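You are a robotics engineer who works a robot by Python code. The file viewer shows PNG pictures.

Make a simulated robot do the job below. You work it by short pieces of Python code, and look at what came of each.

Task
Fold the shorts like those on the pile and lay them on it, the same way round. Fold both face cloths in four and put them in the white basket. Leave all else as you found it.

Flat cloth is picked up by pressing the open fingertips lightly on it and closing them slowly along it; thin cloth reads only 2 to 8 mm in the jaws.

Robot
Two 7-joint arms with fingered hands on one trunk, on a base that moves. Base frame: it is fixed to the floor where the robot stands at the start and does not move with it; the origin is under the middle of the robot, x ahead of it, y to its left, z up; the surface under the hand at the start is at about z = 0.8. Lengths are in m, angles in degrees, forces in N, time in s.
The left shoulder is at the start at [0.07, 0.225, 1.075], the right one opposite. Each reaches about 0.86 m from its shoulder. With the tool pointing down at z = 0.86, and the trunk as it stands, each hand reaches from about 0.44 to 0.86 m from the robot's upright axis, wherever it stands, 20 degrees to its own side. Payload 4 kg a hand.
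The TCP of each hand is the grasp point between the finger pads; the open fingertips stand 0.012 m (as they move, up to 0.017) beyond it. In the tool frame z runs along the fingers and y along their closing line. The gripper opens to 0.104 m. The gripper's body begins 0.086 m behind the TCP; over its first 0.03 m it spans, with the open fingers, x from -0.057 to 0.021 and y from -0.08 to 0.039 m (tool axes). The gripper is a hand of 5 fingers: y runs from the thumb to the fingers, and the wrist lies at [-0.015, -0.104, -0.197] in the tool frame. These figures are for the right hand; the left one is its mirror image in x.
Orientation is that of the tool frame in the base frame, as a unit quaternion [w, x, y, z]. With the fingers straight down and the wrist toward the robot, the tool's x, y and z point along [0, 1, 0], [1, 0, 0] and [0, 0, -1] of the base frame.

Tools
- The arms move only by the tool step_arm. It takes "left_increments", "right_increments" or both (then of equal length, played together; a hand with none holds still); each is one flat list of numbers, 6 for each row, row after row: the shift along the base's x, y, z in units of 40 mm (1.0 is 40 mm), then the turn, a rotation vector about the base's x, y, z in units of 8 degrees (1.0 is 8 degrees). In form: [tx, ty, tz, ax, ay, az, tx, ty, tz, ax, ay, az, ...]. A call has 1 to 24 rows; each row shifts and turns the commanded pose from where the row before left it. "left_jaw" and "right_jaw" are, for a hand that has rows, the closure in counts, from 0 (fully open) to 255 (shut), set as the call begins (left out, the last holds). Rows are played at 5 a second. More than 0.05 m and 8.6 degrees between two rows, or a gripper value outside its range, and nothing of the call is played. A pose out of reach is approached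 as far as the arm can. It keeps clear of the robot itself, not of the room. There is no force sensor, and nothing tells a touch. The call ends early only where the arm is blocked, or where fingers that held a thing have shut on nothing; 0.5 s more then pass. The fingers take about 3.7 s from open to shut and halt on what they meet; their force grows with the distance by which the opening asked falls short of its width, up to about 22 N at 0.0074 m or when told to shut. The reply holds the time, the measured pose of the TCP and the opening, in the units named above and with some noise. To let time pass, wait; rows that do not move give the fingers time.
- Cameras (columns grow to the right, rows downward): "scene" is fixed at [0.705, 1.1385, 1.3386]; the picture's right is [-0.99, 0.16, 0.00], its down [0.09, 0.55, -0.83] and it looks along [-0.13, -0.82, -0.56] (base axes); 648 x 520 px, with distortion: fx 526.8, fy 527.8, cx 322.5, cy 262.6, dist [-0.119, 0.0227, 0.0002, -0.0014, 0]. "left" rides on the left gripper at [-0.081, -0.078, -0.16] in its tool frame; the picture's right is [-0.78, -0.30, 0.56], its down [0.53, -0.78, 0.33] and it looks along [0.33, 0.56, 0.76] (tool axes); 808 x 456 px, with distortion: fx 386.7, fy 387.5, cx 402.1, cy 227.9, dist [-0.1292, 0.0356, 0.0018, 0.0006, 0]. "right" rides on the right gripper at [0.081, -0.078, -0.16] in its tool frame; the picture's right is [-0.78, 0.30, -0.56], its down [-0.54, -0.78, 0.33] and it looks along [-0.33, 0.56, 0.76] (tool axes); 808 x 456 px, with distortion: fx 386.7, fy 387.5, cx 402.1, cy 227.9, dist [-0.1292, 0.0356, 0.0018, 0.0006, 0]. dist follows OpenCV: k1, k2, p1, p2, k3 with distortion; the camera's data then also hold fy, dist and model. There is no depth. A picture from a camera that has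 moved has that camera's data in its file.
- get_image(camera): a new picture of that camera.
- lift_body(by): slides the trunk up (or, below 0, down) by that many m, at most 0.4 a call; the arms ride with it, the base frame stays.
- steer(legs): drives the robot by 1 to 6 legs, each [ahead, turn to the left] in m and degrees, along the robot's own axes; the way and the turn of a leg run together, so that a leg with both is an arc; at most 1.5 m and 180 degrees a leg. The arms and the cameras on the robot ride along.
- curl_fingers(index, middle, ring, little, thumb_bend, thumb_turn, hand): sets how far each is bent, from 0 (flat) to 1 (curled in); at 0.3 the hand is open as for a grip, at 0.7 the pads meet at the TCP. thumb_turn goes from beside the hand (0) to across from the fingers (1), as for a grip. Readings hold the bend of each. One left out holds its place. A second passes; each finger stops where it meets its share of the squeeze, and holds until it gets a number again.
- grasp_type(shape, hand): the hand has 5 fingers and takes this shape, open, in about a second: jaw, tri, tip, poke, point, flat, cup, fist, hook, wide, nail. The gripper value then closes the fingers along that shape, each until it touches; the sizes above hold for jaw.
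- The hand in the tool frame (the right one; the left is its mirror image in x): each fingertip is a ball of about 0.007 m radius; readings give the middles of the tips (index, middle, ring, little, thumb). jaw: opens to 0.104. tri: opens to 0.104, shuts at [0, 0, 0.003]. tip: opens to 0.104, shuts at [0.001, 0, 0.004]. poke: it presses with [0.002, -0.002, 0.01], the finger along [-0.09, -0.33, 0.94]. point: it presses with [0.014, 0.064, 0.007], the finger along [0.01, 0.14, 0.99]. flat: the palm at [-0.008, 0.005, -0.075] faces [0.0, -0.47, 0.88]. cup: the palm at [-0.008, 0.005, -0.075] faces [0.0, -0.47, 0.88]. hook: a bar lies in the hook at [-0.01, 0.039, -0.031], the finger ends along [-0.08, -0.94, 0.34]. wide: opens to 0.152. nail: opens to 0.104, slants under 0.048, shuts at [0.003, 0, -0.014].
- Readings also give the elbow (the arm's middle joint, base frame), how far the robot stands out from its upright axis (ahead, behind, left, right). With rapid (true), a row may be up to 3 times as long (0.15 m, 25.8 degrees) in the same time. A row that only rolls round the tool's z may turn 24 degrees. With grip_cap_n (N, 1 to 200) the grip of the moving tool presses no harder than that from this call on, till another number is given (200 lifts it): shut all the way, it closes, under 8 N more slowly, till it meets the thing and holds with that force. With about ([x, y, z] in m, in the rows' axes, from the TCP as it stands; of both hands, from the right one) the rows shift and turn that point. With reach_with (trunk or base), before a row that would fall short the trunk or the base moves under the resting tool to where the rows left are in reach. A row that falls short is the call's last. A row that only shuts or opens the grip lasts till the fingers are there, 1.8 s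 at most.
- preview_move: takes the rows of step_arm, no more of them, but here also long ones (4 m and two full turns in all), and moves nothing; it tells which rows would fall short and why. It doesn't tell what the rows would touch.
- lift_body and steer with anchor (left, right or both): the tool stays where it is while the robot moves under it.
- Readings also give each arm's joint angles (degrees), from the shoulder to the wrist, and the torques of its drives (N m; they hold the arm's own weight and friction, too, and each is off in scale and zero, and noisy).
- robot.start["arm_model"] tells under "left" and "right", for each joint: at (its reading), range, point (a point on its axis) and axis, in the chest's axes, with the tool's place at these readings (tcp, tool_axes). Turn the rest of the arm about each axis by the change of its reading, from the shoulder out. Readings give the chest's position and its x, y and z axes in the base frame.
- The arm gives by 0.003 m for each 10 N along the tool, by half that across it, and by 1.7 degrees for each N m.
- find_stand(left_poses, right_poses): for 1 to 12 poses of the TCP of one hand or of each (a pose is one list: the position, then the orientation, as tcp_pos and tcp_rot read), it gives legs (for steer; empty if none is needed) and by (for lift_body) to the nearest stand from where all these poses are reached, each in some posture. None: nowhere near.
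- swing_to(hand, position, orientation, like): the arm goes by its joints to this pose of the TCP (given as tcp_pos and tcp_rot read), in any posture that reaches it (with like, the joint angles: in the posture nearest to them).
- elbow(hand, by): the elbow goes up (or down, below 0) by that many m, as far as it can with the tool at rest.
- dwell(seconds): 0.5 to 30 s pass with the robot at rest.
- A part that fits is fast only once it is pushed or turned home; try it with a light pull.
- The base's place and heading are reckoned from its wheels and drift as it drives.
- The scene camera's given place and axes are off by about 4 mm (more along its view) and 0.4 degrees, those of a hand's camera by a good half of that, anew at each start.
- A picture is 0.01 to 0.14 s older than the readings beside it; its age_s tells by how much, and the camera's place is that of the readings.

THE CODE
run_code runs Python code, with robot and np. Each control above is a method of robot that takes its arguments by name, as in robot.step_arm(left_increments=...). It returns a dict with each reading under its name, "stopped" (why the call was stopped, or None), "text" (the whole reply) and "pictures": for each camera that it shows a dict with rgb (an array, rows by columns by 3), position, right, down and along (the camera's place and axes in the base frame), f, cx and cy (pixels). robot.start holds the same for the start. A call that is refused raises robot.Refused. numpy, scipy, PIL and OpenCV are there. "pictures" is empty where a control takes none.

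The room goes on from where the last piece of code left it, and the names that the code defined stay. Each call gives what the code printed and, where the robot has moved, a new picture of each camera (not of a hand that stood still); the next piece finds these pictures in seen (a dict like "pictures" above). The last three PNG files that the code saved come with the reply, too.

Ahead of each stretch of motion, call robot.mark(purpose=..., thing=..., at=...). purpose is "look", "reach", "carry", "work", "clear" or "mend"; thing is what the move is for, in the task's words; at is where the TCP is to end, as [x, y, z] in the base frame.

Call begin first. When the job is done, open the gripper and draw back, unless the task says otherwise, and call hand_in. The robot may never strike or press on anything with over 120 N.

Request:
begin()

```text
The code runs in /workdir/runs/start0.
t: 0.0
left_tcp_pos: [0.32, 0.4529, 0.9768]
left_tcp_rot: [-0.001, 0.708, 0.706, -0.002]
left_width: 0.1037
left_shape: jaw
left_bend: [0.3, 0.3, 0.3, 0.3, 0.3, 0.97]
left_fingertips: [[-0.0066, 0.0575, 0.0038], [0.011, 0.0596, 0.0045], [0.0278, 0.0598, -0.0002], [0.0433, 0.0574, -0.0195], [0.0002, -0.0591, 0.0016]]
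left_joint angles: [-36.6, 62.9, 77.4, 131.4, 86.0, -96.6, 14.8]
left_joint torques: [1.55, 10.67, 4.43, 0.14, -0.2, 0.7, 0.06]
left_elbow: [-0.006, 0.528, 0.966]
right_tcp_pos: [0.5083, 0.0273, 1.0236]
right_tcp_rot: [0.0, 0.708, 0.706, 0.0]
right_width: 0.1037
right_shape: jaw
right_bend: [0.3, 0.3, 0.3, 0.3, 0.3, 0.97]
right_fingertips: [[0.0061, 0.0579, 0.0034], [-0.0118, 0.059, 0.004], [-0.0285, 0.0591, -0.0004], [-0.0428, 0.0572, -0.0195], [-0.0003, -0.0593, 0.0021]]
right_joint angles: [102.2, 14.5, -77.2, 101.8, -112.6, 100.4, -97.5]
right_joint torques: [12.85, 0.77, 10.47, -1.07, -0.75, -0.22, -0.06]
right_elbow: [0.386, -0.289, 1.148]
trunk travel left (down, up): [-0.57, 0.37]
robot x, y, heading: [0.0025, 0.0002, -0.1]
stands out: [0.58, 0.27, 0.59, 0.35]
chest position: [0.0002, 0.0002, 1.075]
chest axes: [[1.0, 0.0, -0.0001], [0.0, 1.0, -0.0002], [0.0001, 0.0002, 1.0]]
at 0 s; pictures: scene, right, left
```

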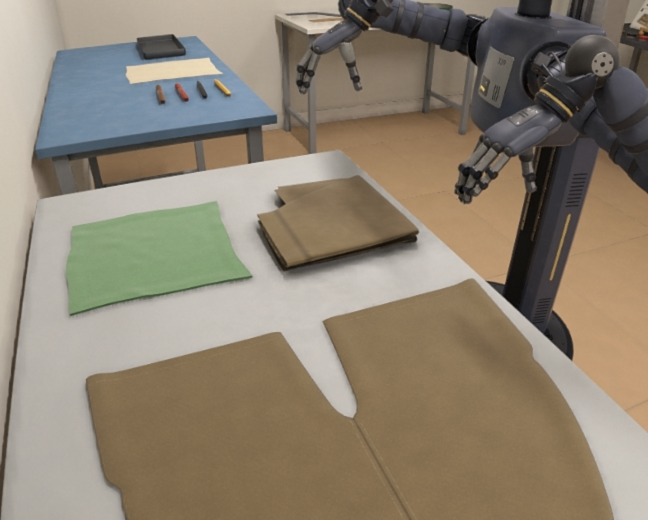

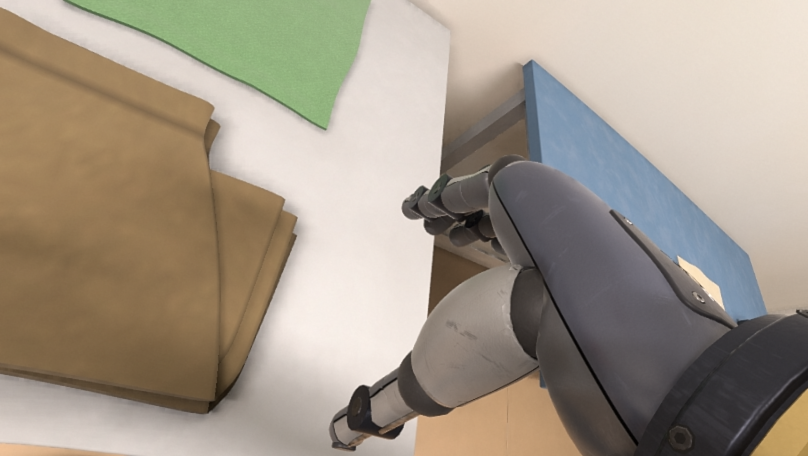

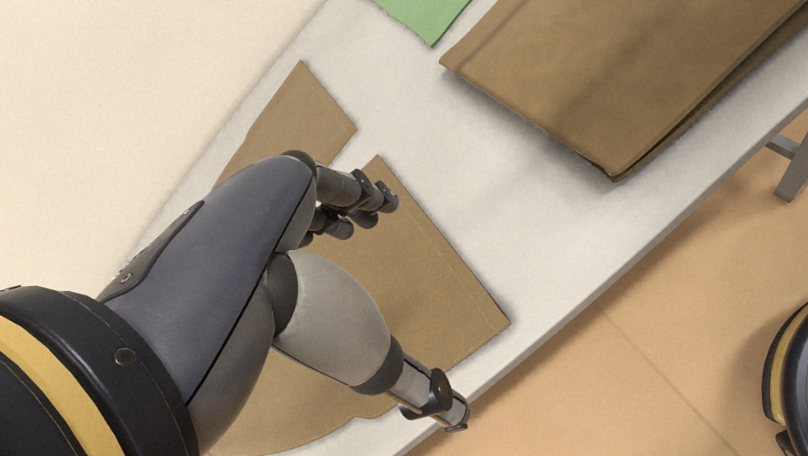

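```python
import numpy as np, cv2, json
from PIL import Image
from scipy.spatial.transform import Rotation as R
print(robot.start.keys())
for k,v in robot.start.items():
    if k not in('pictures','text'): print(k, v)
P0=robot.start['pictures']
for c,p in P0.items():
    print(c,{k:v for k,v in p.items() if k!='rgb'})
def save(p,name,s=2,crop=None):
    im=p['rgb'] if isinstance(p,dict) else p
    if crop: im=im[crop[1]:crop[3],crop[0]:crop[2]]
    im=cv2.resize(np.ascontiguousarray(im),None,fx=s,fy=s,interpolation=cv2.INTER_CUBIC)
    Image.fromarray(im).save(name)
save(P0['scene'],'s.png',2);save(P0['right'],'r.png',2);save(P0['left'],'l.png',2)
```

```text
dict_keys(['stopped', 'text', 't', 'left_tcp_pos', 'left_tcp_rot', 'left_width', 'left_shape', 'left_bend', 'left_fingertips', 'left_joint angles', 'left_joint torques', 'left_elbow', 'right_tcp_pos', 'right_tcp_rot', 'right_width', 'right_shape', 'right_bend', 'right_fingertips', 'right_joint angles', 'right_joint torques', 'right_elbow', 'trunk travel left (down, up)', 'robot x, y, heading', 'stands out', 'chest position', 'chest axes', 'pictures', 'arm_model'])
stopped None
t 0.0
left_tcp_pos [0.32, 0.4529, 0.9768]
left_tcp_rot [-0.001, 0.708, 0.706, -0.002]
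left_width 0.1037
left_shape jaw
left_bend [0.3, 0.3, 0.3, 0.3, 0.3, 0.97]
left_fingertips [[-0.0066, 0.0575, 0.0038], [0.011, 0.0596, 0.0045], [0.0278, 0.0598, -0.0002], [0.0433, 0.0574, -0.0195], [0.0002, -0.0591, 0.0016]]
left_joint angles [-36.6, 62.9, 77.4, 131.4, 86.0, -96.6, 14.8]
left_joint torques [1.55, 10.67, 4.43, 0.14, -0.2, 0.7, 0.06]
left_elbow [-0.006, 0.528, 0.966]
right_tcp_pos [0.5083, 0.0273, 1.0236]
right_tcp_rot [0.0, 0.708, 0.706, 0.0]
right_width 0.1037
right_shape jaw
right_bend [0.3, 0.3, 0.3, 0.3, 0.3, 0.97]
right_fingertips [[0.0061, 0.0579, 0.0034], [-0.0118, 0.059, 0.004], [-0.0285, 0.0591, -0.0004], [-0.0428, 0.0572, -0.0195], [-0.0003, -0.0593, 0.0021]]
right_joint angles [102.2, 14.5, -77.2, 101.8, -112.6, 100.4, -97.5]
right_joint torques [12.85, 0.77, 10.47, -1.07, -0.75, -0.22, -0.06]
right_elbow [0.386, -0.289, 1.148]
trunk travel left (down, up) [-0.57, 0.37]
robot x, y, heading [0.0025, 0.0002, -0.1]
stands out [0.58, 0.27, 0.59, 0.35]
chest position [0.0002, 0.0002, 1.075]
chest axes [[1.0, 0.0, -0.0001], [0.0, 1.0, -0.0002], [0.0001, 0.0002, 1.0]]
arm_model {'left': {'at': [-36.63, 62.87, 77.42, 131.37, 85.95, -96.6, 14.8], 'range': [[-66.0, 170.0], [-23.0, 147.0], [-147.0, 147.0], [2.0, 144.0], [-164.0, 164.0], [-115.0, 115.0], [-172.0, 172.0]], 'point': [[0.0699, 0.1548, 0.0001], [0.0699, 0.2248, 0.0001], [0.0429, 0.3129, -0.0361], [-0.006, 0.5274, -0.1093], [0.0685, 0.5214, -0.041], [0.216, 0.4678, 0.0997], [0.2489, 0.4677, 0.0556]], 'axis': [[0.0, -1.0, -0.0002], [0.8026, 0.0001, -0.5965], [0.272, -0.8901, 0.3658], [0.6677, -0.0992, -0.7378], [-0.6998, 0.2543, -0.6675], [-0.2061, -0.9666, -0.1522], [-0.599, 0.0016, 0.8008]], 'slides': [False, False, False, False, False, False, False], 'tcp': [0.3197, 0.4525, -0.0979], 'tool_axes':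 [[0.0015, 1.0, -0.0009], [1.0, -0.0015, -0.0036], [-0.0036, -0.0009, -1.0]]}, 'right': {'at': [102.16, 14.55, -77.22, 101.83, -112.57, 100.38, -97.47], 'range': [[-66.0, 170.0], [-23.0, 147.0], [-147.0, 147.0], [2.0, 144.0], [-164.0, 164.0], [-115.0, 115.0], [-172.0, 172.0]], 'point': [[0.0699, -0.1552, 0.0], [0.0699, -0.2252, 0.0], [0.1635, -0.2501, 0.0202], [0.386, -0.2892, 0.0727], [0.4048, -0.1935, 0.0996], [0.4036, 0.0121, 0.1461], [0.4367, 0.0121, 0.1022]], 'axis': [[0.0, -1.0, -0.0002], [0.2107, 0.0002, -0.9775], [0.9462, -0.2512, 0.2039], [-0.2598, -0.2142, 0.9416], [-0.0053, 0.9754, 0.2205], [-0.792, 0.1305, -0.5964], [0.6015, -0.0009, -0.7989]], 'slides': [False, False, False, False, False, False, False], 'tcp': [0.508, 0.0269, -0.0512], 'tool_axes': [[0.0009, 1.0, -0.0004], [1.0, -0.0009, -0.0004], [-0.0004, -0.0004, -1.0]]}}
scene {'position': array([0.705 , 1.1385, 1.3386]), 'right': array([-0.9871,  0.1602,  0.    ]), 'down': array([ 0.0898,  0.5532, -0.8282]), 'along': array([-0.1327, -0.8175, -0.5604]), 'f': 526.8, 'cx': 322.5, 'cy': 262.6, 'fy': 527.8, 'dist': array([-0.119 ,  0.0227,  0.0002, -0.0014,  0.    ]), 'model': 'radial', 'age_s': 0.111}
right {'position': array([0.4306, 0.1081, 1.1833]), 'right': array([ 0.2945, -0.776 ,  0.5577]), 'down': array([-0.7782, -0.5335, -0.3313]), 'along': array([ 0.5546, -0.3365, -0.761 ]), 'f': 386.7, 'cx': 402.1, 'cy': 227.9, 'fy': 387.5, 'dist': array([-0.1292,  0.0356,  0.0018,  0.0006,  0.    ]), 'model': 'radial', 'age_s': 0.116}
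left {'position': array([0.2432, 0.3734, 1.1355]), 'right': array([-0.3006, -0.7761, -0.5544]), 'down': array([-0.7763,  0.5367, -0.3305]), 'along': array([ 0.554 ,  0.3311, -0.7639]), 'f': 386.7, 'cx': 402.1, 'cy': 227.9, 'fy': 387.5, 'dist': array([-0.1292,  0.0356,  0.0018,  0.0006,  0.    ]), 'model': 'radial', 'age_s': 0.096}
at 0 s; pictures: s.png, r.png, l.png
```

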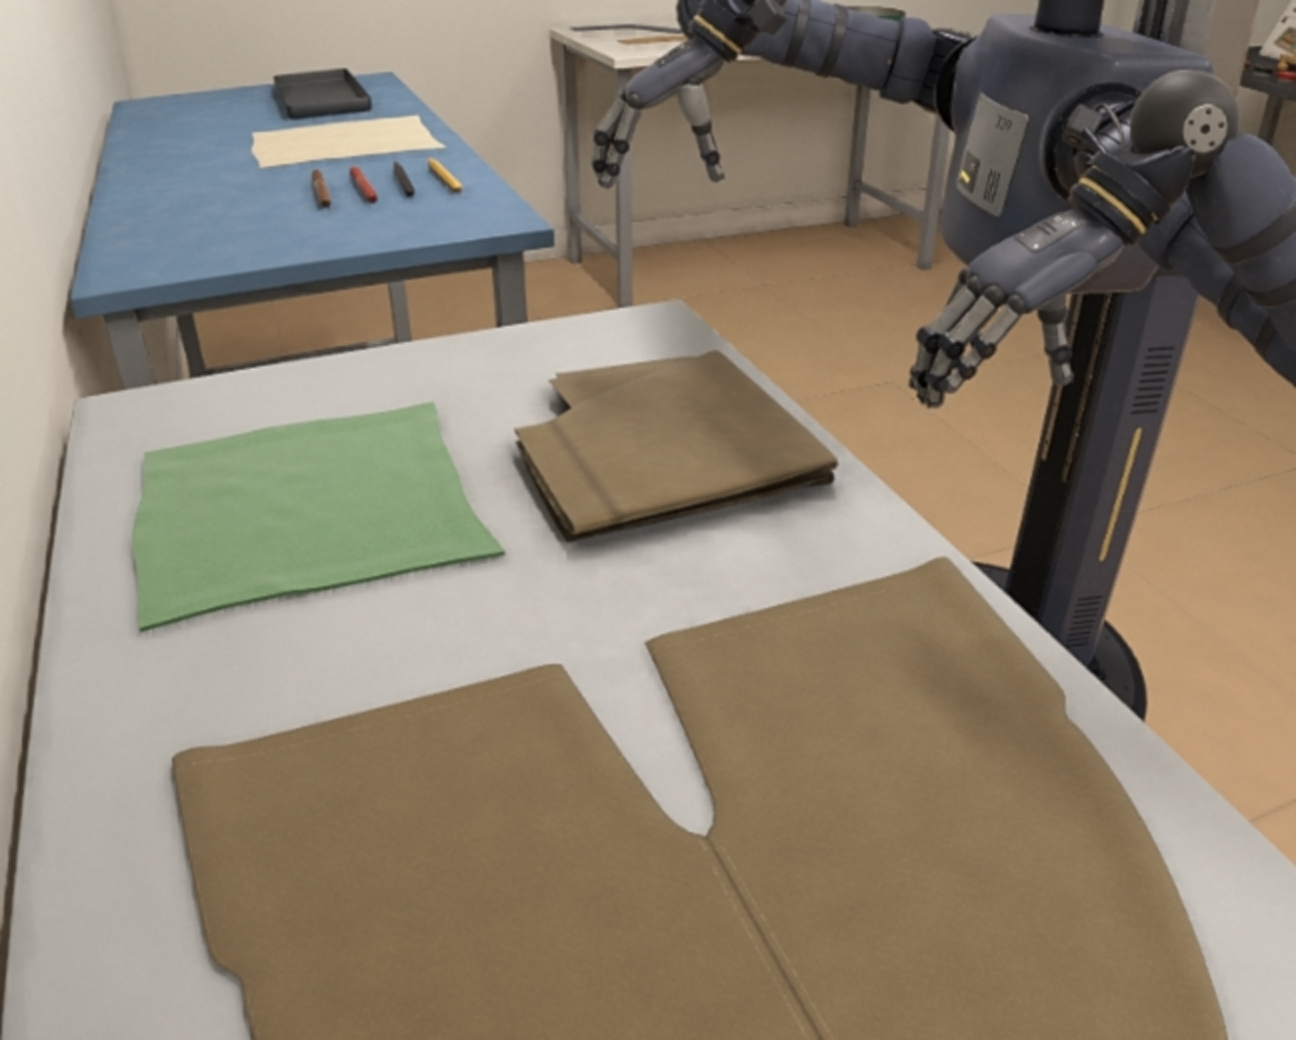

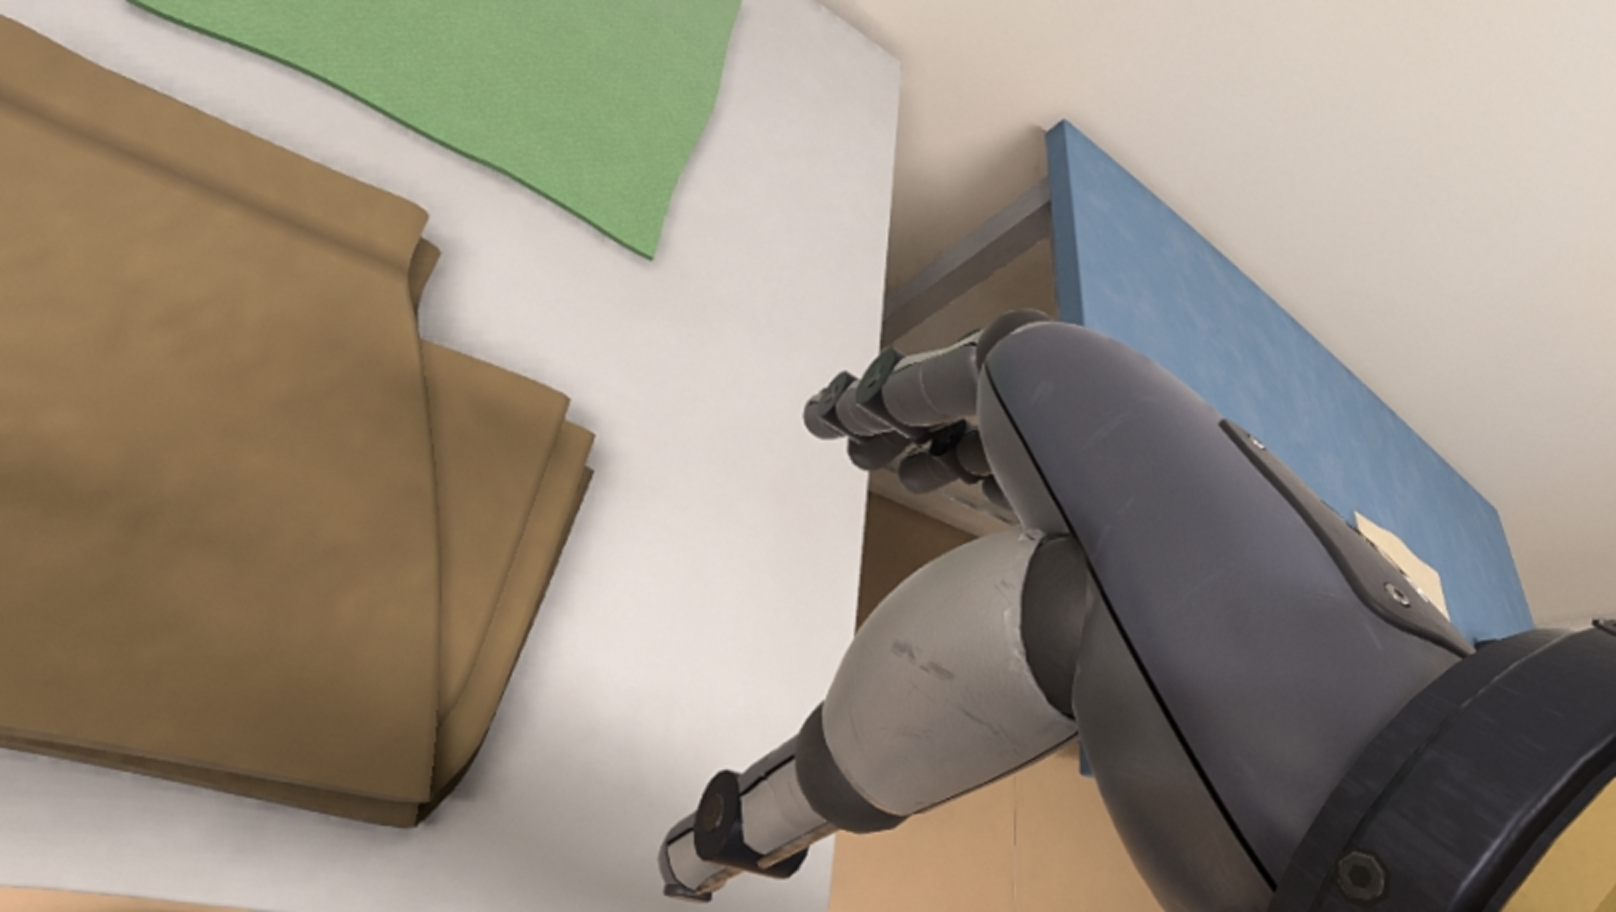

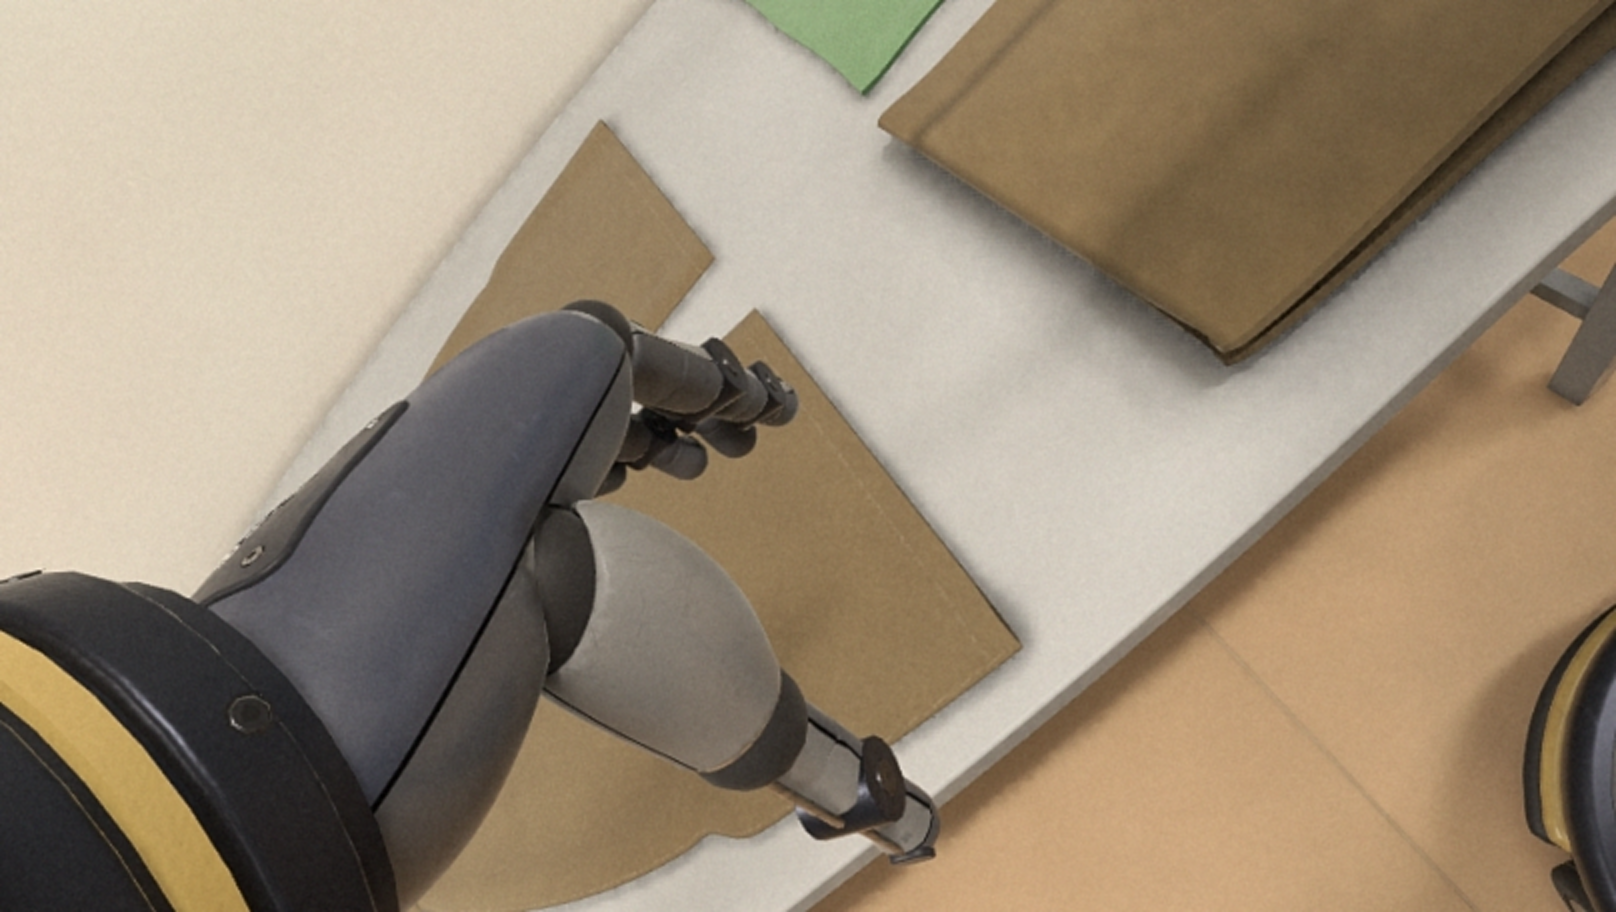

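```python
def K(p): return np.array([[p['f'],0,p['cx']],[0,p.get('fy',p['f']),p['cy']],[0,0,1.]])
def Rc(p): return np.array([p['right'],p['down'],p['along']],float)
def ray(p,u,v):
    n=cv2.undistortPointsIter(np.array([[[u,v]]],float),K(p),np.array(p['dist'],float),None,None,(cv2.TERM_CRITERIA_COUNT|cv2.TERM_CRITERIA_EPS,100,1e-9))[0,0]
    d=Rc(p).T@np.array([n[0],n[1],1.]); return np.array(p['position'],float),d/np.linalg.norm(d)
def onz(p,u,v,z):
    o,d=ray(p,u,v); return o+d*(z-o[2])/d[2]
def proj(p,X):
    X=np.atleast_2d(np.array(X,float)); c=(X-np.array(p['position']))@Rc(p).T
    x=c[:,0]/c[:,2];y=c[:,1]/c[:,2];r2=x*x+y*y;k1,k2,p1,p2,k3=p['dist']
    f=1+k1*r2+k2*r2**2+k3*r2**3
    xd=x*f+2*p1*x*y+p2*(r2+2*x*x);yd=y*f+p1*(r2+2*y*y)+2*p2*x*y
    uv=np.stack([xd*p['f']+p['cx'],yd*p.get('fy',p['f'])+p['cy']],1)
    uv[(c[:,2]<0.02)|(r2>2.6)]=-1e4
    return uv
def tri(*obs):
    A=np.zeros((3,3));b=np.zeros(3);rs=[]
    for p,u,v in obs:
        o,d=ray(p,u,v);M=np.eye(3)-np.outer(d,d);A+=M;b+=M@o;rs.append((o,M))
    X=np.linalg.solve(A,b); return X.round(4),[round(float(np.linalg.norm(M@(X-o))),4) for o,M in rs]
def ortho(p,z,xr=(0.2,1.1),yr=(-0.3,1.3),res=0.001,grid=0.1):
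    # picture: up = +x, left = +y
    xs=np.arange(xr[1],xr[0],-res);ys=np.arange(yr[1],yr[0],-res)
    Y,X=np.meshgrid(ys,xs);P=np.stack([X.ravel(),Y.ravel(),np.full(X.size,z)],1)
    uv=proj(p,P).astype(np.float32)
    im=cv2.remap(p['rgb'],uv[:,0].reshape(X.shape),uv[:,1].reshape(X.shape),cv2.INTER_CUBIC)
    im=np.ascontiguousarray(im)
    if grid:
        ov=im.copy()
        for x in np.arange(np.ceil(xr[0]/grid)*grid,xr[1],grid):
            r=int(round((xr[1]-x)/res));cv2.line(ov,(0,r),(im.shape[1],r),(0,0,255),1);cv2.putText(im,'%.2f'%x,(2,r-2),0,0.45,(255,0,0),1);cv2.putText(ov,'%.2f'%x,(2,r-2),0,0.45,(255,0,0),1)
        for y in np.arange(np.ceil(yr[0]/grid)*grid,yr[1],grid):
            c=int(round((yr[1]-y)/res));cv2.line(ov,(c,0),(c,im.shape[0]),(0,0,255),1);cv2.putText(im,'%.2f'%y,(c+2,12),0,0.45,(255,0,0),1);cv2.putText(ov,'%.2f'%y,(c+2,12),0,0.45,(255,0,0),1)
        im=cv2.addWeighted(im,0.7,ov,0.3,0)
    return im
S,Rr,L=P0['scene'],P0['right'],P0['left']
h=lambda a:(a-0.5)/2
print('green near-left',tri((S,h(504),h(552)),(L,h(865),h(94))))
print('green near-right',tri((S,h(434),h(404)),(Rr,h(653),h(259))))
print('short hem near out',tri((S,h(946),h(557)),(L,h(1021),h(648))))
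print('short hem near in',tri((S,h(646),h(642)),(L,h(756),h(309))))
print('short hem far in',tri((S,h(560),h(664)),(L,h(714),h(259))))
print('short hem far out',tri((S,h(175),h(757)),(L,h(602),h(120))))
print('table far right',tri((S,h(76),h(399)),(Rr,h(900),h(64))))
print('pile top near-left',tri((S,h(836),h(461)),(L,h(1226),h(349))))
print('pile top far-left',tri((S,h(574),h(531)),(L,h(879),h(123))))
print('pile top far-right',tri((S,h(516),h(430)),(Rr,h(428),h(214))))
print('pile top crotch',tri((S,h(554),h(375)),(Rr,h(569),h(399))))
print('pile top near-right',tri((S,h(718),h(351)),(Rr,h(430),h(800))))
Image.fromarray(ortho(S,0.8)).save('s.png')
Image.fromarray(ortho(L,0.8)).save('l.png')
Image.fromarray(ortho(Rr,0.8)).save('r.png')
```

```text
green near-left (array([0.707 , 0.3783, 0.803 ]), [0.0003, 0.0003])
green near-right (array([0.7689, 0.0865, 0.8033]), [0.0011, 0.0011])
short hem near out (array([0.3308, 0.454 , 0.8087]), [0.0016, 0.0016])
short hem near in (array([0.6041, 0.5133, 0.8011]), [0.0013, 0.0013])
short hem far in (array([0.6728, 0.529 , 0.8012]), [0.0008, 0.0008])
short hem far out (array([0.9495, 0.5887, 0.8026]), [0.0001, 0.0001])
table far right (array([ 1.1846, -0.0091,  0.7982]), [0.0028, 0.0028])
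pile top near-left (array([0.389 , 0.3187, 0.8314]), [0.0007, 0.0007])
pile top far-left (array([0.6458, 0.382 , 0.8223]), [0.001, 0.001])
pile top far-right (array([0.6841, 0.1978, 0.8241]), [0.0005, 0.0005])
pile top crotch (array([0.6356, 0.0857, 0.8275]), [0.0005, 0.0005])
pile top near-right (array([0.4432, 0.052 , 0.8271]), [0.0007, 0.0007])
at 0 s; pictures: s.png, l.png, r.png
```

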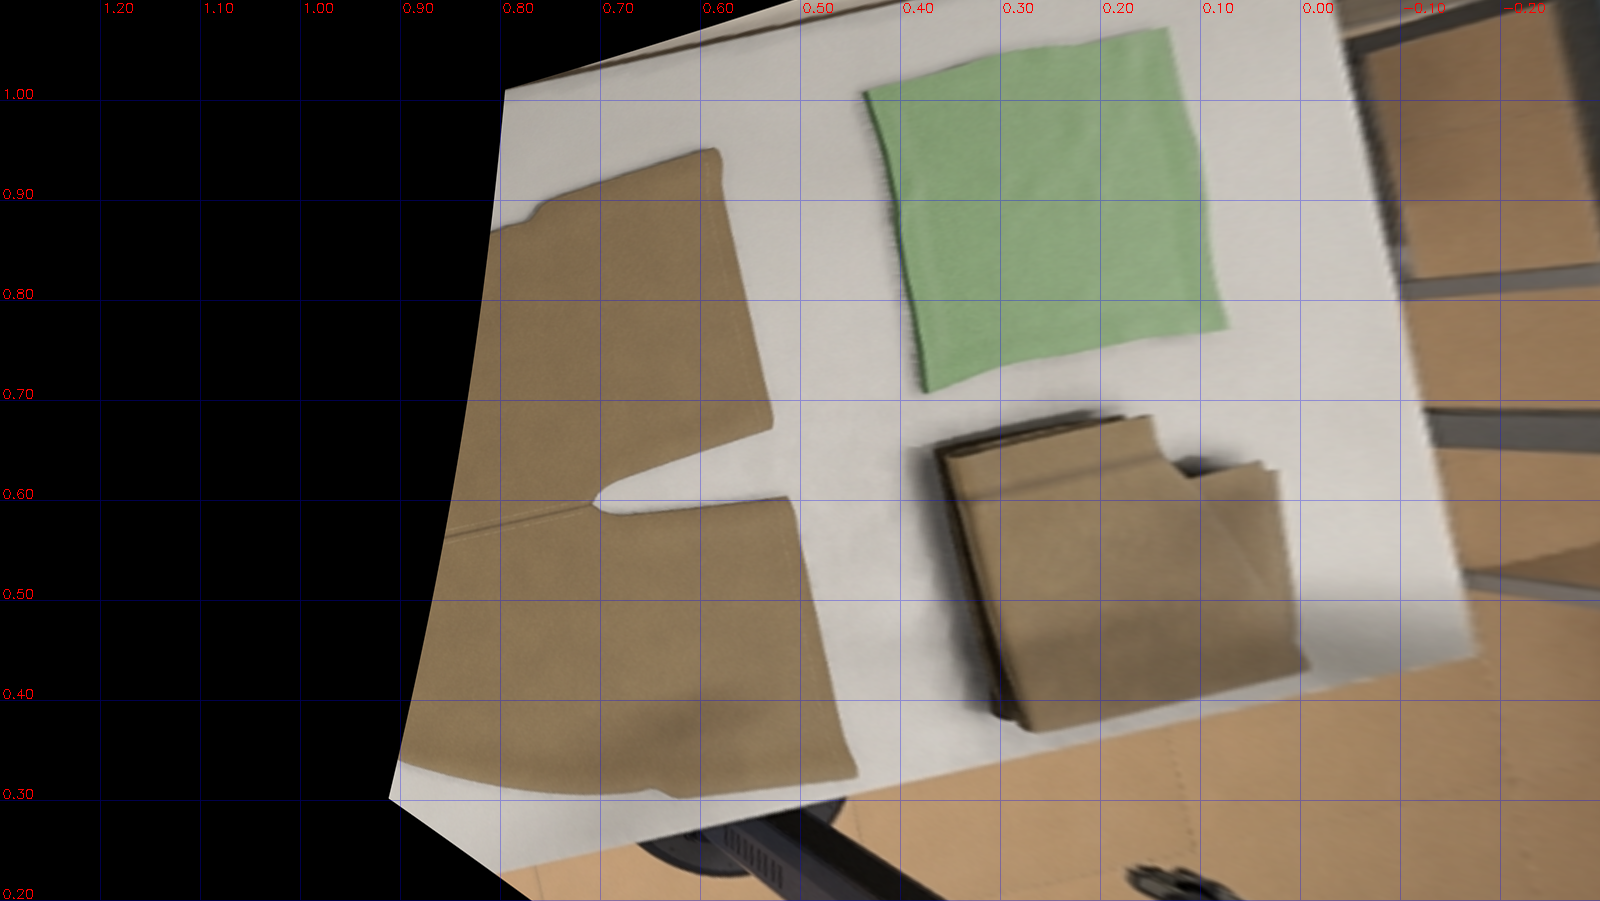

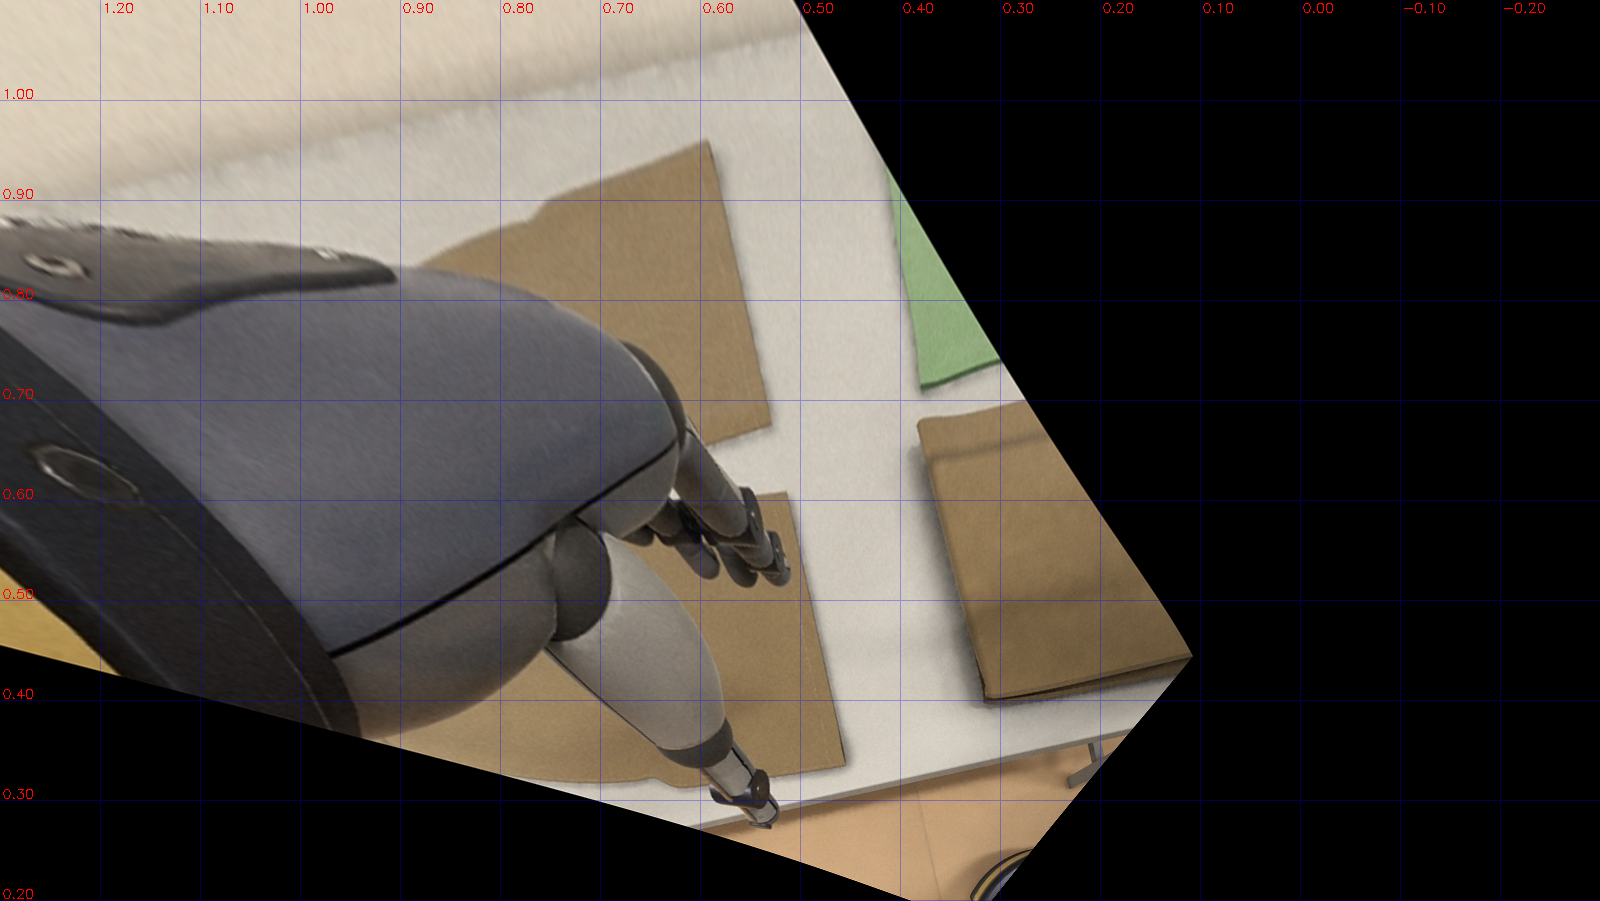

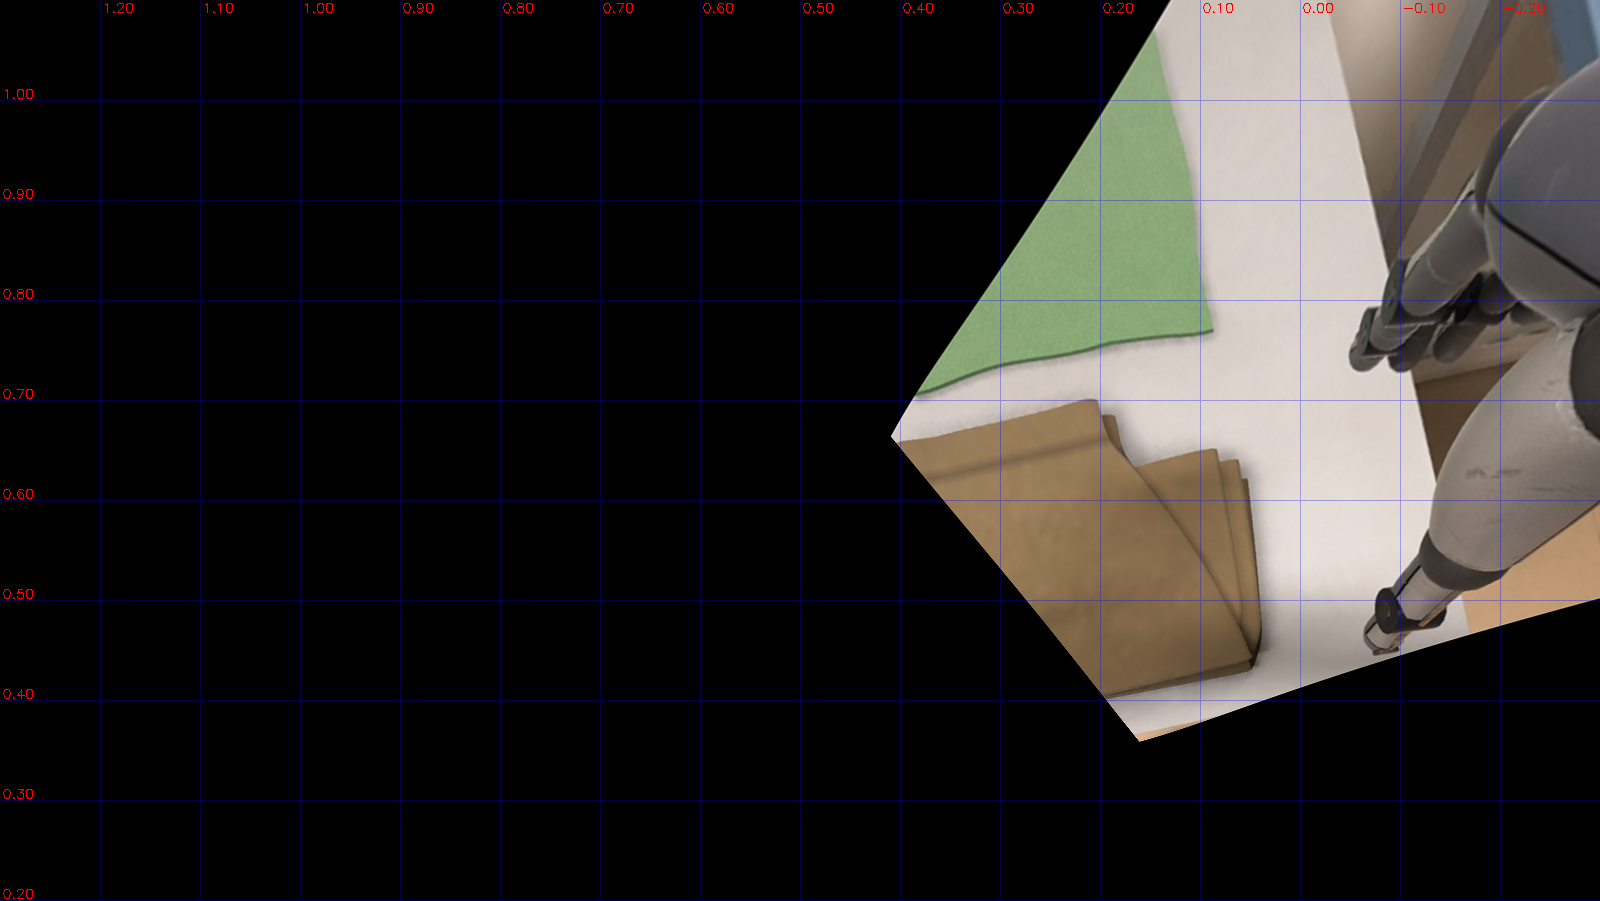

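```python
from scipy.spatial.transform import Slerp
def q2R(q): return R.from_quat([q[1],q[2],q[3],q[0]])
def R2q(r): q=r.as_quat(); return [float(q[3]),float(q[0]),float(q[1]),float(q[2])]
DOWN=R.from_matrix(np.array([[0,1,0],[1,0,0],[0,0,-1.]]).T)
def Rz(a): return R.from_euler('z',a,degrees=True)
def Ry(a): return R.from_euler('y',a,degrees=True)
def Rx(a): return R.from_euler('x',a,degrees=True)
def ori(yaw,pitch=0,roll=0):
    # yaw: direction of thumb->fingers line; pitch>0 tips fingers forward/up ; roll about closing line
    return Rz(yaw)*Ry(-pitch)*Rx(roll)*DOWN
last=robot.start
CMD={s:(np.array(last[s+'_tcp_pos']),q2R(last[s+'_tcp_rot'])) for s in('left','right')}
def sync(r=None,sides=('left','right')):
    r=r or last
    for s in sides: CMD[s]=(np.array(r[s+'_tcp_pos']),q2R(r[s+'_tcp_rot']))
def rows_from(p0,r0,poses):
    out=[];p,r=p0,r0
    for P,Q in poses:
        out+=list((np.array(P)-p)/0.04)+list(np.degrees((Q*r.inv()).as_rotvec())/8);p,r=np.array(P),Q
    return [float(x) for x in out]
def seg(a,b,n,ease=False):
    sl=Slerp([0,1],R.concatenate([a[1],b[1]]));t=np.arange(1,n+1)/n
    if ease: t=0.5*t+0.5*(0.5-0.5*np.cos(np.pi*t))
    t=np.clip(t,0,1)
    return [(np.array(a[0])+(np.array(b[0])-np.array(a[0]))*x,sl(x)) for x in t]
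def nsteps(a,b,v=0.035,w=6.0):
    return max(1,int(np.ceil(max(np.linalg.norm(np.array(b[0])-np.array(a[0]))/v,np.degrees((b[1]*a[1].inv()).magnitude())/w))))
def show(r,keys=('t','stopped')):
    print('t',r['t'],'stopped',r['stopped'],'base',r.get('robot x, y, heading'),'chest',r.get('chest position'))
    for s in('left','right'):
        if s+'_tcp_pos' in r:
            e=np.array(r[s+'_tcp_pos'])-CMD[s][0]
            print(' ',s,r[s+'_tcp_pos'],'err',e.round(4),'rot err %.1f'%np.degrees((q2R(r[s+'_tcp_rot'])*CMD[s][1].inv()).magnitude()),'w',r[s+'_width'],'q',r[s+'_joint angles'],'elb',r[s+'_elbow'])
def play(left=None,right=None,lj=None,rj=None,preview=False,quiet=False,**kw):
    global last
    n=max(len(left or []),len(right or []))
    paths={}
    for s,pp in(('left',left),('right',right)):
        if pp: paths[s]=list(pp)+[pp[-1]]*(n-len(pp))
    if preview:
        a={s+'_increments':rows_from(*CMD[s],pp[:24]) for s,pp in paths.items()}
        r=robot.preview_move(**a);print(r['text']);return r
    nch=int(np.ceil(n/24));cuts=np.linspace(0,n,nch+1).round().astype(int)
    for i0,i1 in zip(cuts[:-1],cuts[1:]):
        a={s+'_increments':rows_from(*CMD[s],pp[i0:i1]) for s,pp in paths.items()}
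        if lj is not None and 'left' in paths:a['left_jaw']=lj
        if rj is not None and 'right' in paths:a['right_jaw']=rj
        r=robot.step_arm(**a,**kw);last=r
        for s,pp in paths.items(): CMD[s]=(np.array(pp[i1-1][0]),pp[i1-1][1])
        if r['stopped']:
            print('STOP',r['text']);break
    if not quiet: show(r)
    return r
def to(s,P,Q,v=0.035,w=6.0,n=None):
    b=(np.array(P,float),Q);return seg(CMD[s],b,n or nsteps(CMD[s],b,v,w),ease=True)
TH=12.4
U=np.array([np.cos(np.radians(TH)),np.sin(np.radians(TH)),0]);V=np.array([-U[1],U[0],0])
def T(u,v,z=0.8): return u*U+v*V+np.array([0,0,z])
def uv(P): P=np.array(P); return np.array([P@U,P@V,P[2]]).round(4)
for name,X in dict(gNL=[0.707,0.3783,0.803],gNR=[0.7689,0.0865,0.803],hemNO=[0.3308,0.454,0.8],hemNI=[0.6041,0.5133,0.8],hemFI=[0.6728,0.529,0.8],hemFO=[0.9495,0.5887,0.8],tab=[1.1846,-0.0091,0.8],pNL=[0.389,0.3187,0.83],pFL=[0.6458,0.382,0.822],pFR=[0.6841,0.1978,0.824],pC=[0.6356,0.0857,0.8275],pNR=[0.4432,0.052,0.827]).items(): print(name,uv(X))
for Q in (ori(70,15),ori(60,20),ori(80,10)):
    P=np.array([0.33,0.66,1.22])
    print('cam',P+Q.apply([-0.081,-0.078,-0.16]),'look',Q.apply([0.33,0.56,0.76]),'right',Q.apply([-0.78,-0.30,0.56]))
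    play(left=to('left',P,Q),preview=True)
```

```text
gNL [0.7717 0.2177 0.803 ]
gNR [ 0.7695 -0.0806  0.803 ]
hemNO [0.4206 0.3724 0.8   ]
hemNI [0.7002 0.3716 0.8   ]
hemFI [0.7707 0.3722 0.8   ]
hemFO [1.0538 0.3711 0.8   ]
tab [ 1.155  -0.2633  0.8   ]
pNL [0.4484 0.2277 0.83  ]
pFL [0.7128 0.2344 0.822 ]
pFR [0.7106 0.0463 0.824 ]
pC [ 0.6392 -0.0528  0.8275]
pNR [ 0.444  -0.0444  0.827 ]
cam [0.36618313 0.52258419 1.35436025] look [-0.05781735  0.8060036  -0.58916496] right [ 0.68342236 -0.40287993 -0.61856418]
left hand would fall short: row 9, 10, 11, 12 (row 9: joint 1, 6 at its end (1 is at the shoulder); short by 0.014 m and 3.0 degrees; another posture of the arm reaches the last pose; with reach_with the robot looks for a place from which the rows are in reach)
left fingertips at the last pose, as now bent (base frame): [[0.355, 0.711, 1.232], [0.339, 0.718, 1.232], [0.323, 0.724, 1.236], [0.307, 0.722, 1.253], [0.311, 0.607, 1.203]]
cam [0.33613843 0.50863208 1.34367325] look [ 0.10729321  0.84583728 -0.52263511] right [ 0.63031156 -0.46826835 -0.62883391]
every row is in reach
left fingertips at the last pose, as now bent (base frame): [[0.363, 0.705, 1.237], [0.349, 0.715, 1.237], [0.334, 0.723, 1.241], [0.316, 0.722, 1.258], [0.303, 0.612, 1.198]]
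cam [0.39160605 0.54292487 1.36402468] look [-0.20630411  0.73038549 -0.65121091] right [ 0.73373309 -0.33063383 -0.60358679]
left hand would fall short: row 9, 10, 11, 12, 13, 14 (row 9: joint 1, 6 at its end (1 is at the shoulder); short by 0.018 m and 5.0 degrees; another posture of the arm reaches the last pose; with reach_with the robot looks for a place from which the rows are in reach)
left fingertips at the last pose, as now bent (base frame): [[0.346, 0.715, 1.227], [0.329, 0.72, 1.226], [0.312, 0.723, 1.23], [0.297, 0.719, 1.249], [0.32, 0.603, 1.208]]
at 0 s; pictures: scene
```

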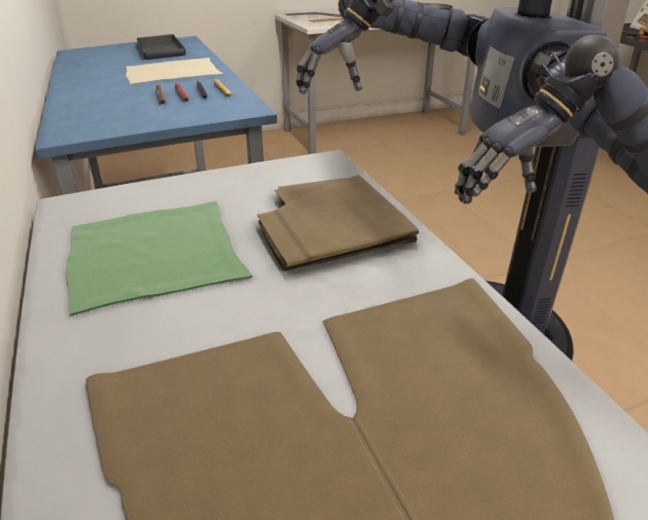

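```python
CAMT={'left':dict(pos=[-0.081,-0.078,-0.16],right=[-0.78,-0.30,0.56],down=[0.53,-0.78,0.33],along=[0.33,0.56,0.76]),
      'right':dict(pos=[0.081,-0.078,-0.16],right=[-0.78,0.30,-0.56],down=[-0.54,-0.78,0.33],along=[-0.33,0.56,0.76])}
def vcam(s,P,Q):
    c=CAMT[s];p=dict(P0[s]);p['position']=np.array(P)+Q.apply(c['pos'])
    for k in('right','down','along'):p[k]=Q.apply(c[k])
    return p
HM=np.zeros((456,808),np.uint8);cv2.fillPoly(HM,[np.array([[0,285],[95,295],[205,195],[295,148],[400,190],[400,215],[350,240],[400,340],[470,400],[465,435],[350,390],[270,345],[200,455],[0,455]])],1)
HMASK={'left':HM,'right':HM[:,::-1]}
def vis(s,P,Q,pts):
    u=proj(vcam(s,P,Q),pts);ok=(u[:,0]>5)&(u[:,0]<803)&(u[:,1]>5)&(u[:,1]<451)
    ui=np.clip(u,0,[807,455]).astype(int);return ok&(HMASK[s][ui[:,1],ui[:,0]]==0)
pts=np.array([T(u,v) for u in np.arange(0.4,1.16,0.05) for v in np.arange(0.6,2.0,0.05)])
res=[]
for yaw in range(30,91,10):
  for pit in range(-10,41,10):
    for roll in range(-30,31,10):
        res.append((vis('left',[0.33,0.66,1.22],ori(yaw,pit,roll),pts).mean().round(2),yaw,pit,roll))
res.sort(reverse=True);print(res[:25])
```

```text
[(np.float64(0.92), 90, 20, 0), (np.float64(0.92), 70, 30, 10), (np.float64(0.92), 60, 30, 20), (np.float64(0.92), 50, 20, 30), (np.float64(0.92), 40, 20, 30), (np.float64(0.91), 90, 20, -10), (np.float64(0.91), 90, 10, -10), (np.float64(0.91), 90, 10, -20), (np.float64(0.91), 60, 20, 20), (np.float64(0.91), 50, 30, 30), (np.float64(0.9), 80, 10, -10), (np.float64(0.89), 80, 30, 0), (np.float64(0.89), 80, 20, 10), (np.float64(0.89), 50, 30, 20), (np.float64(0.88), 90, 30, 0), (np.float64(0.88), 80, 30, 10), (np.float64(0.88), 80, 20, 0), (np.float64(0.88), 70, 30, 20), (np.float64(0.88), 40, 30, 30), (np.float64(0.87), 80, 10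, 0), (np.float64(0.87), 70, 40, 10), (np.float64(0.87), 70, 20, 10), (np.float64(0.87), 60, 30, 10), (np.float64(0.87), 60, 20, 30), (np.float64(0.86), 90, 30, -10)]
at 0 s; pictures: none, as the robot has not moved
```

```python
P=np.array([0.33,0.66,1.22]);Q=ori(50,22,25)
r=play(left=to('left',P,Q),preview=True)
if 'every row is in reach' in r['text']:
    robot.mark(purpose='look',thing='white basket, second face cloth and waist of the shorts',at=list(P))
    r=play(left=to('left',P,Q))
    L1=robot.get_image(camera='left')['pictures']['left']
    save(L1,'l.png',2)
    Image.fromarray(ortho(L1,0.8,xr=(-0.2,1.1),yr=(0.3,2.3),res=0.00125)).save('o.png')
```

```text
left hand would fall short: row 10 (row 10: joint 1, 6 at its end (1 is at the shoulder); short by 0.021 m and 4.0 degrees; another posture of the arm reaches the last pose; with reach_with the robot looks for a place from which the rows are in reach)
left fingertips at the last pose, as now bent (base frame): [[0.369, 0.7, 1.237], [0.356, 0.709, 1.243], [0.343, 0.715, 1.254], [0.332, 0.71, 1.274], [0.295, 0.619, 1.196]]
at 0 s; pictures: scene
```

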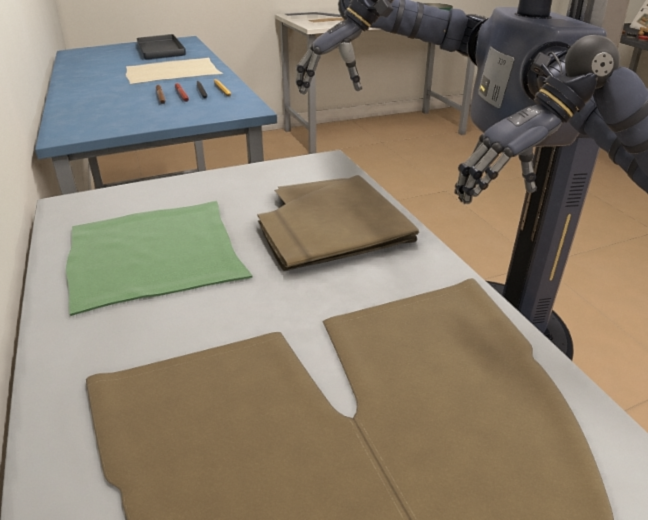

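```python
for P,Q in (([0.38,0.70,1.2],ori(52,26,22)),([0.4,0.7,1.2],ori(50,30,20)),([0.4,0.7,1.16],ori(60,30,15))):
    P=np.array(P)
    r=play(left=to('left',P,Q),preview=True)
    if 'every row is in reach' in r['text']:
        robot.mark(purpose='look',thing='white basket, second face cloth and waist of the shorts',at=list(P))
        r=play(left=to('left',P,Q))
        L1=robot.get_image(camera='left')['pictures']['left']
        save(L1,'l.png',2)
        Image.fromarray(ortho(L1,0.8,xr=(-0.2,1.1),yr=(0.3,2.3),res=0.00125)).save('o.png')
        break
```

```text
every row is in reach
left fingertips at the last pose, as now bent (base frame): [[0.417, 0.74, 1.221], [0.403, 0.748, 1.226], [0.389, 0.754, 1.236], [0.376, 0.748, 1.255], [0.347, 0.659, 1.172]]
t 2.7 stopped None base [0.0025, 0.0002, -0.1] chest [0.0002, 0.0003, 1.075]
  left [0.3795, 0.6998, 1.1996] err [-0.0005 -0.0002 -0.0004] rot err 0.2 w 0.1037 q [-35.4, 93.9, 79.8, 95.3, 31.0, -102.0, 25.9] elb [0.097, 0.553, 1.107]
  right [0.5085, 0.0275, 1.0234] err [ 0.0002  0.0002 -0.0002] rot err 0.2 w 0.1037 q [102.2, 14.5, -77.2, 101.8, -112.6, 100.4, -97.5] elb [0.386, -0.289, 1.148]
at 3 s; pictures: scene, left, l.png, o.png
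```

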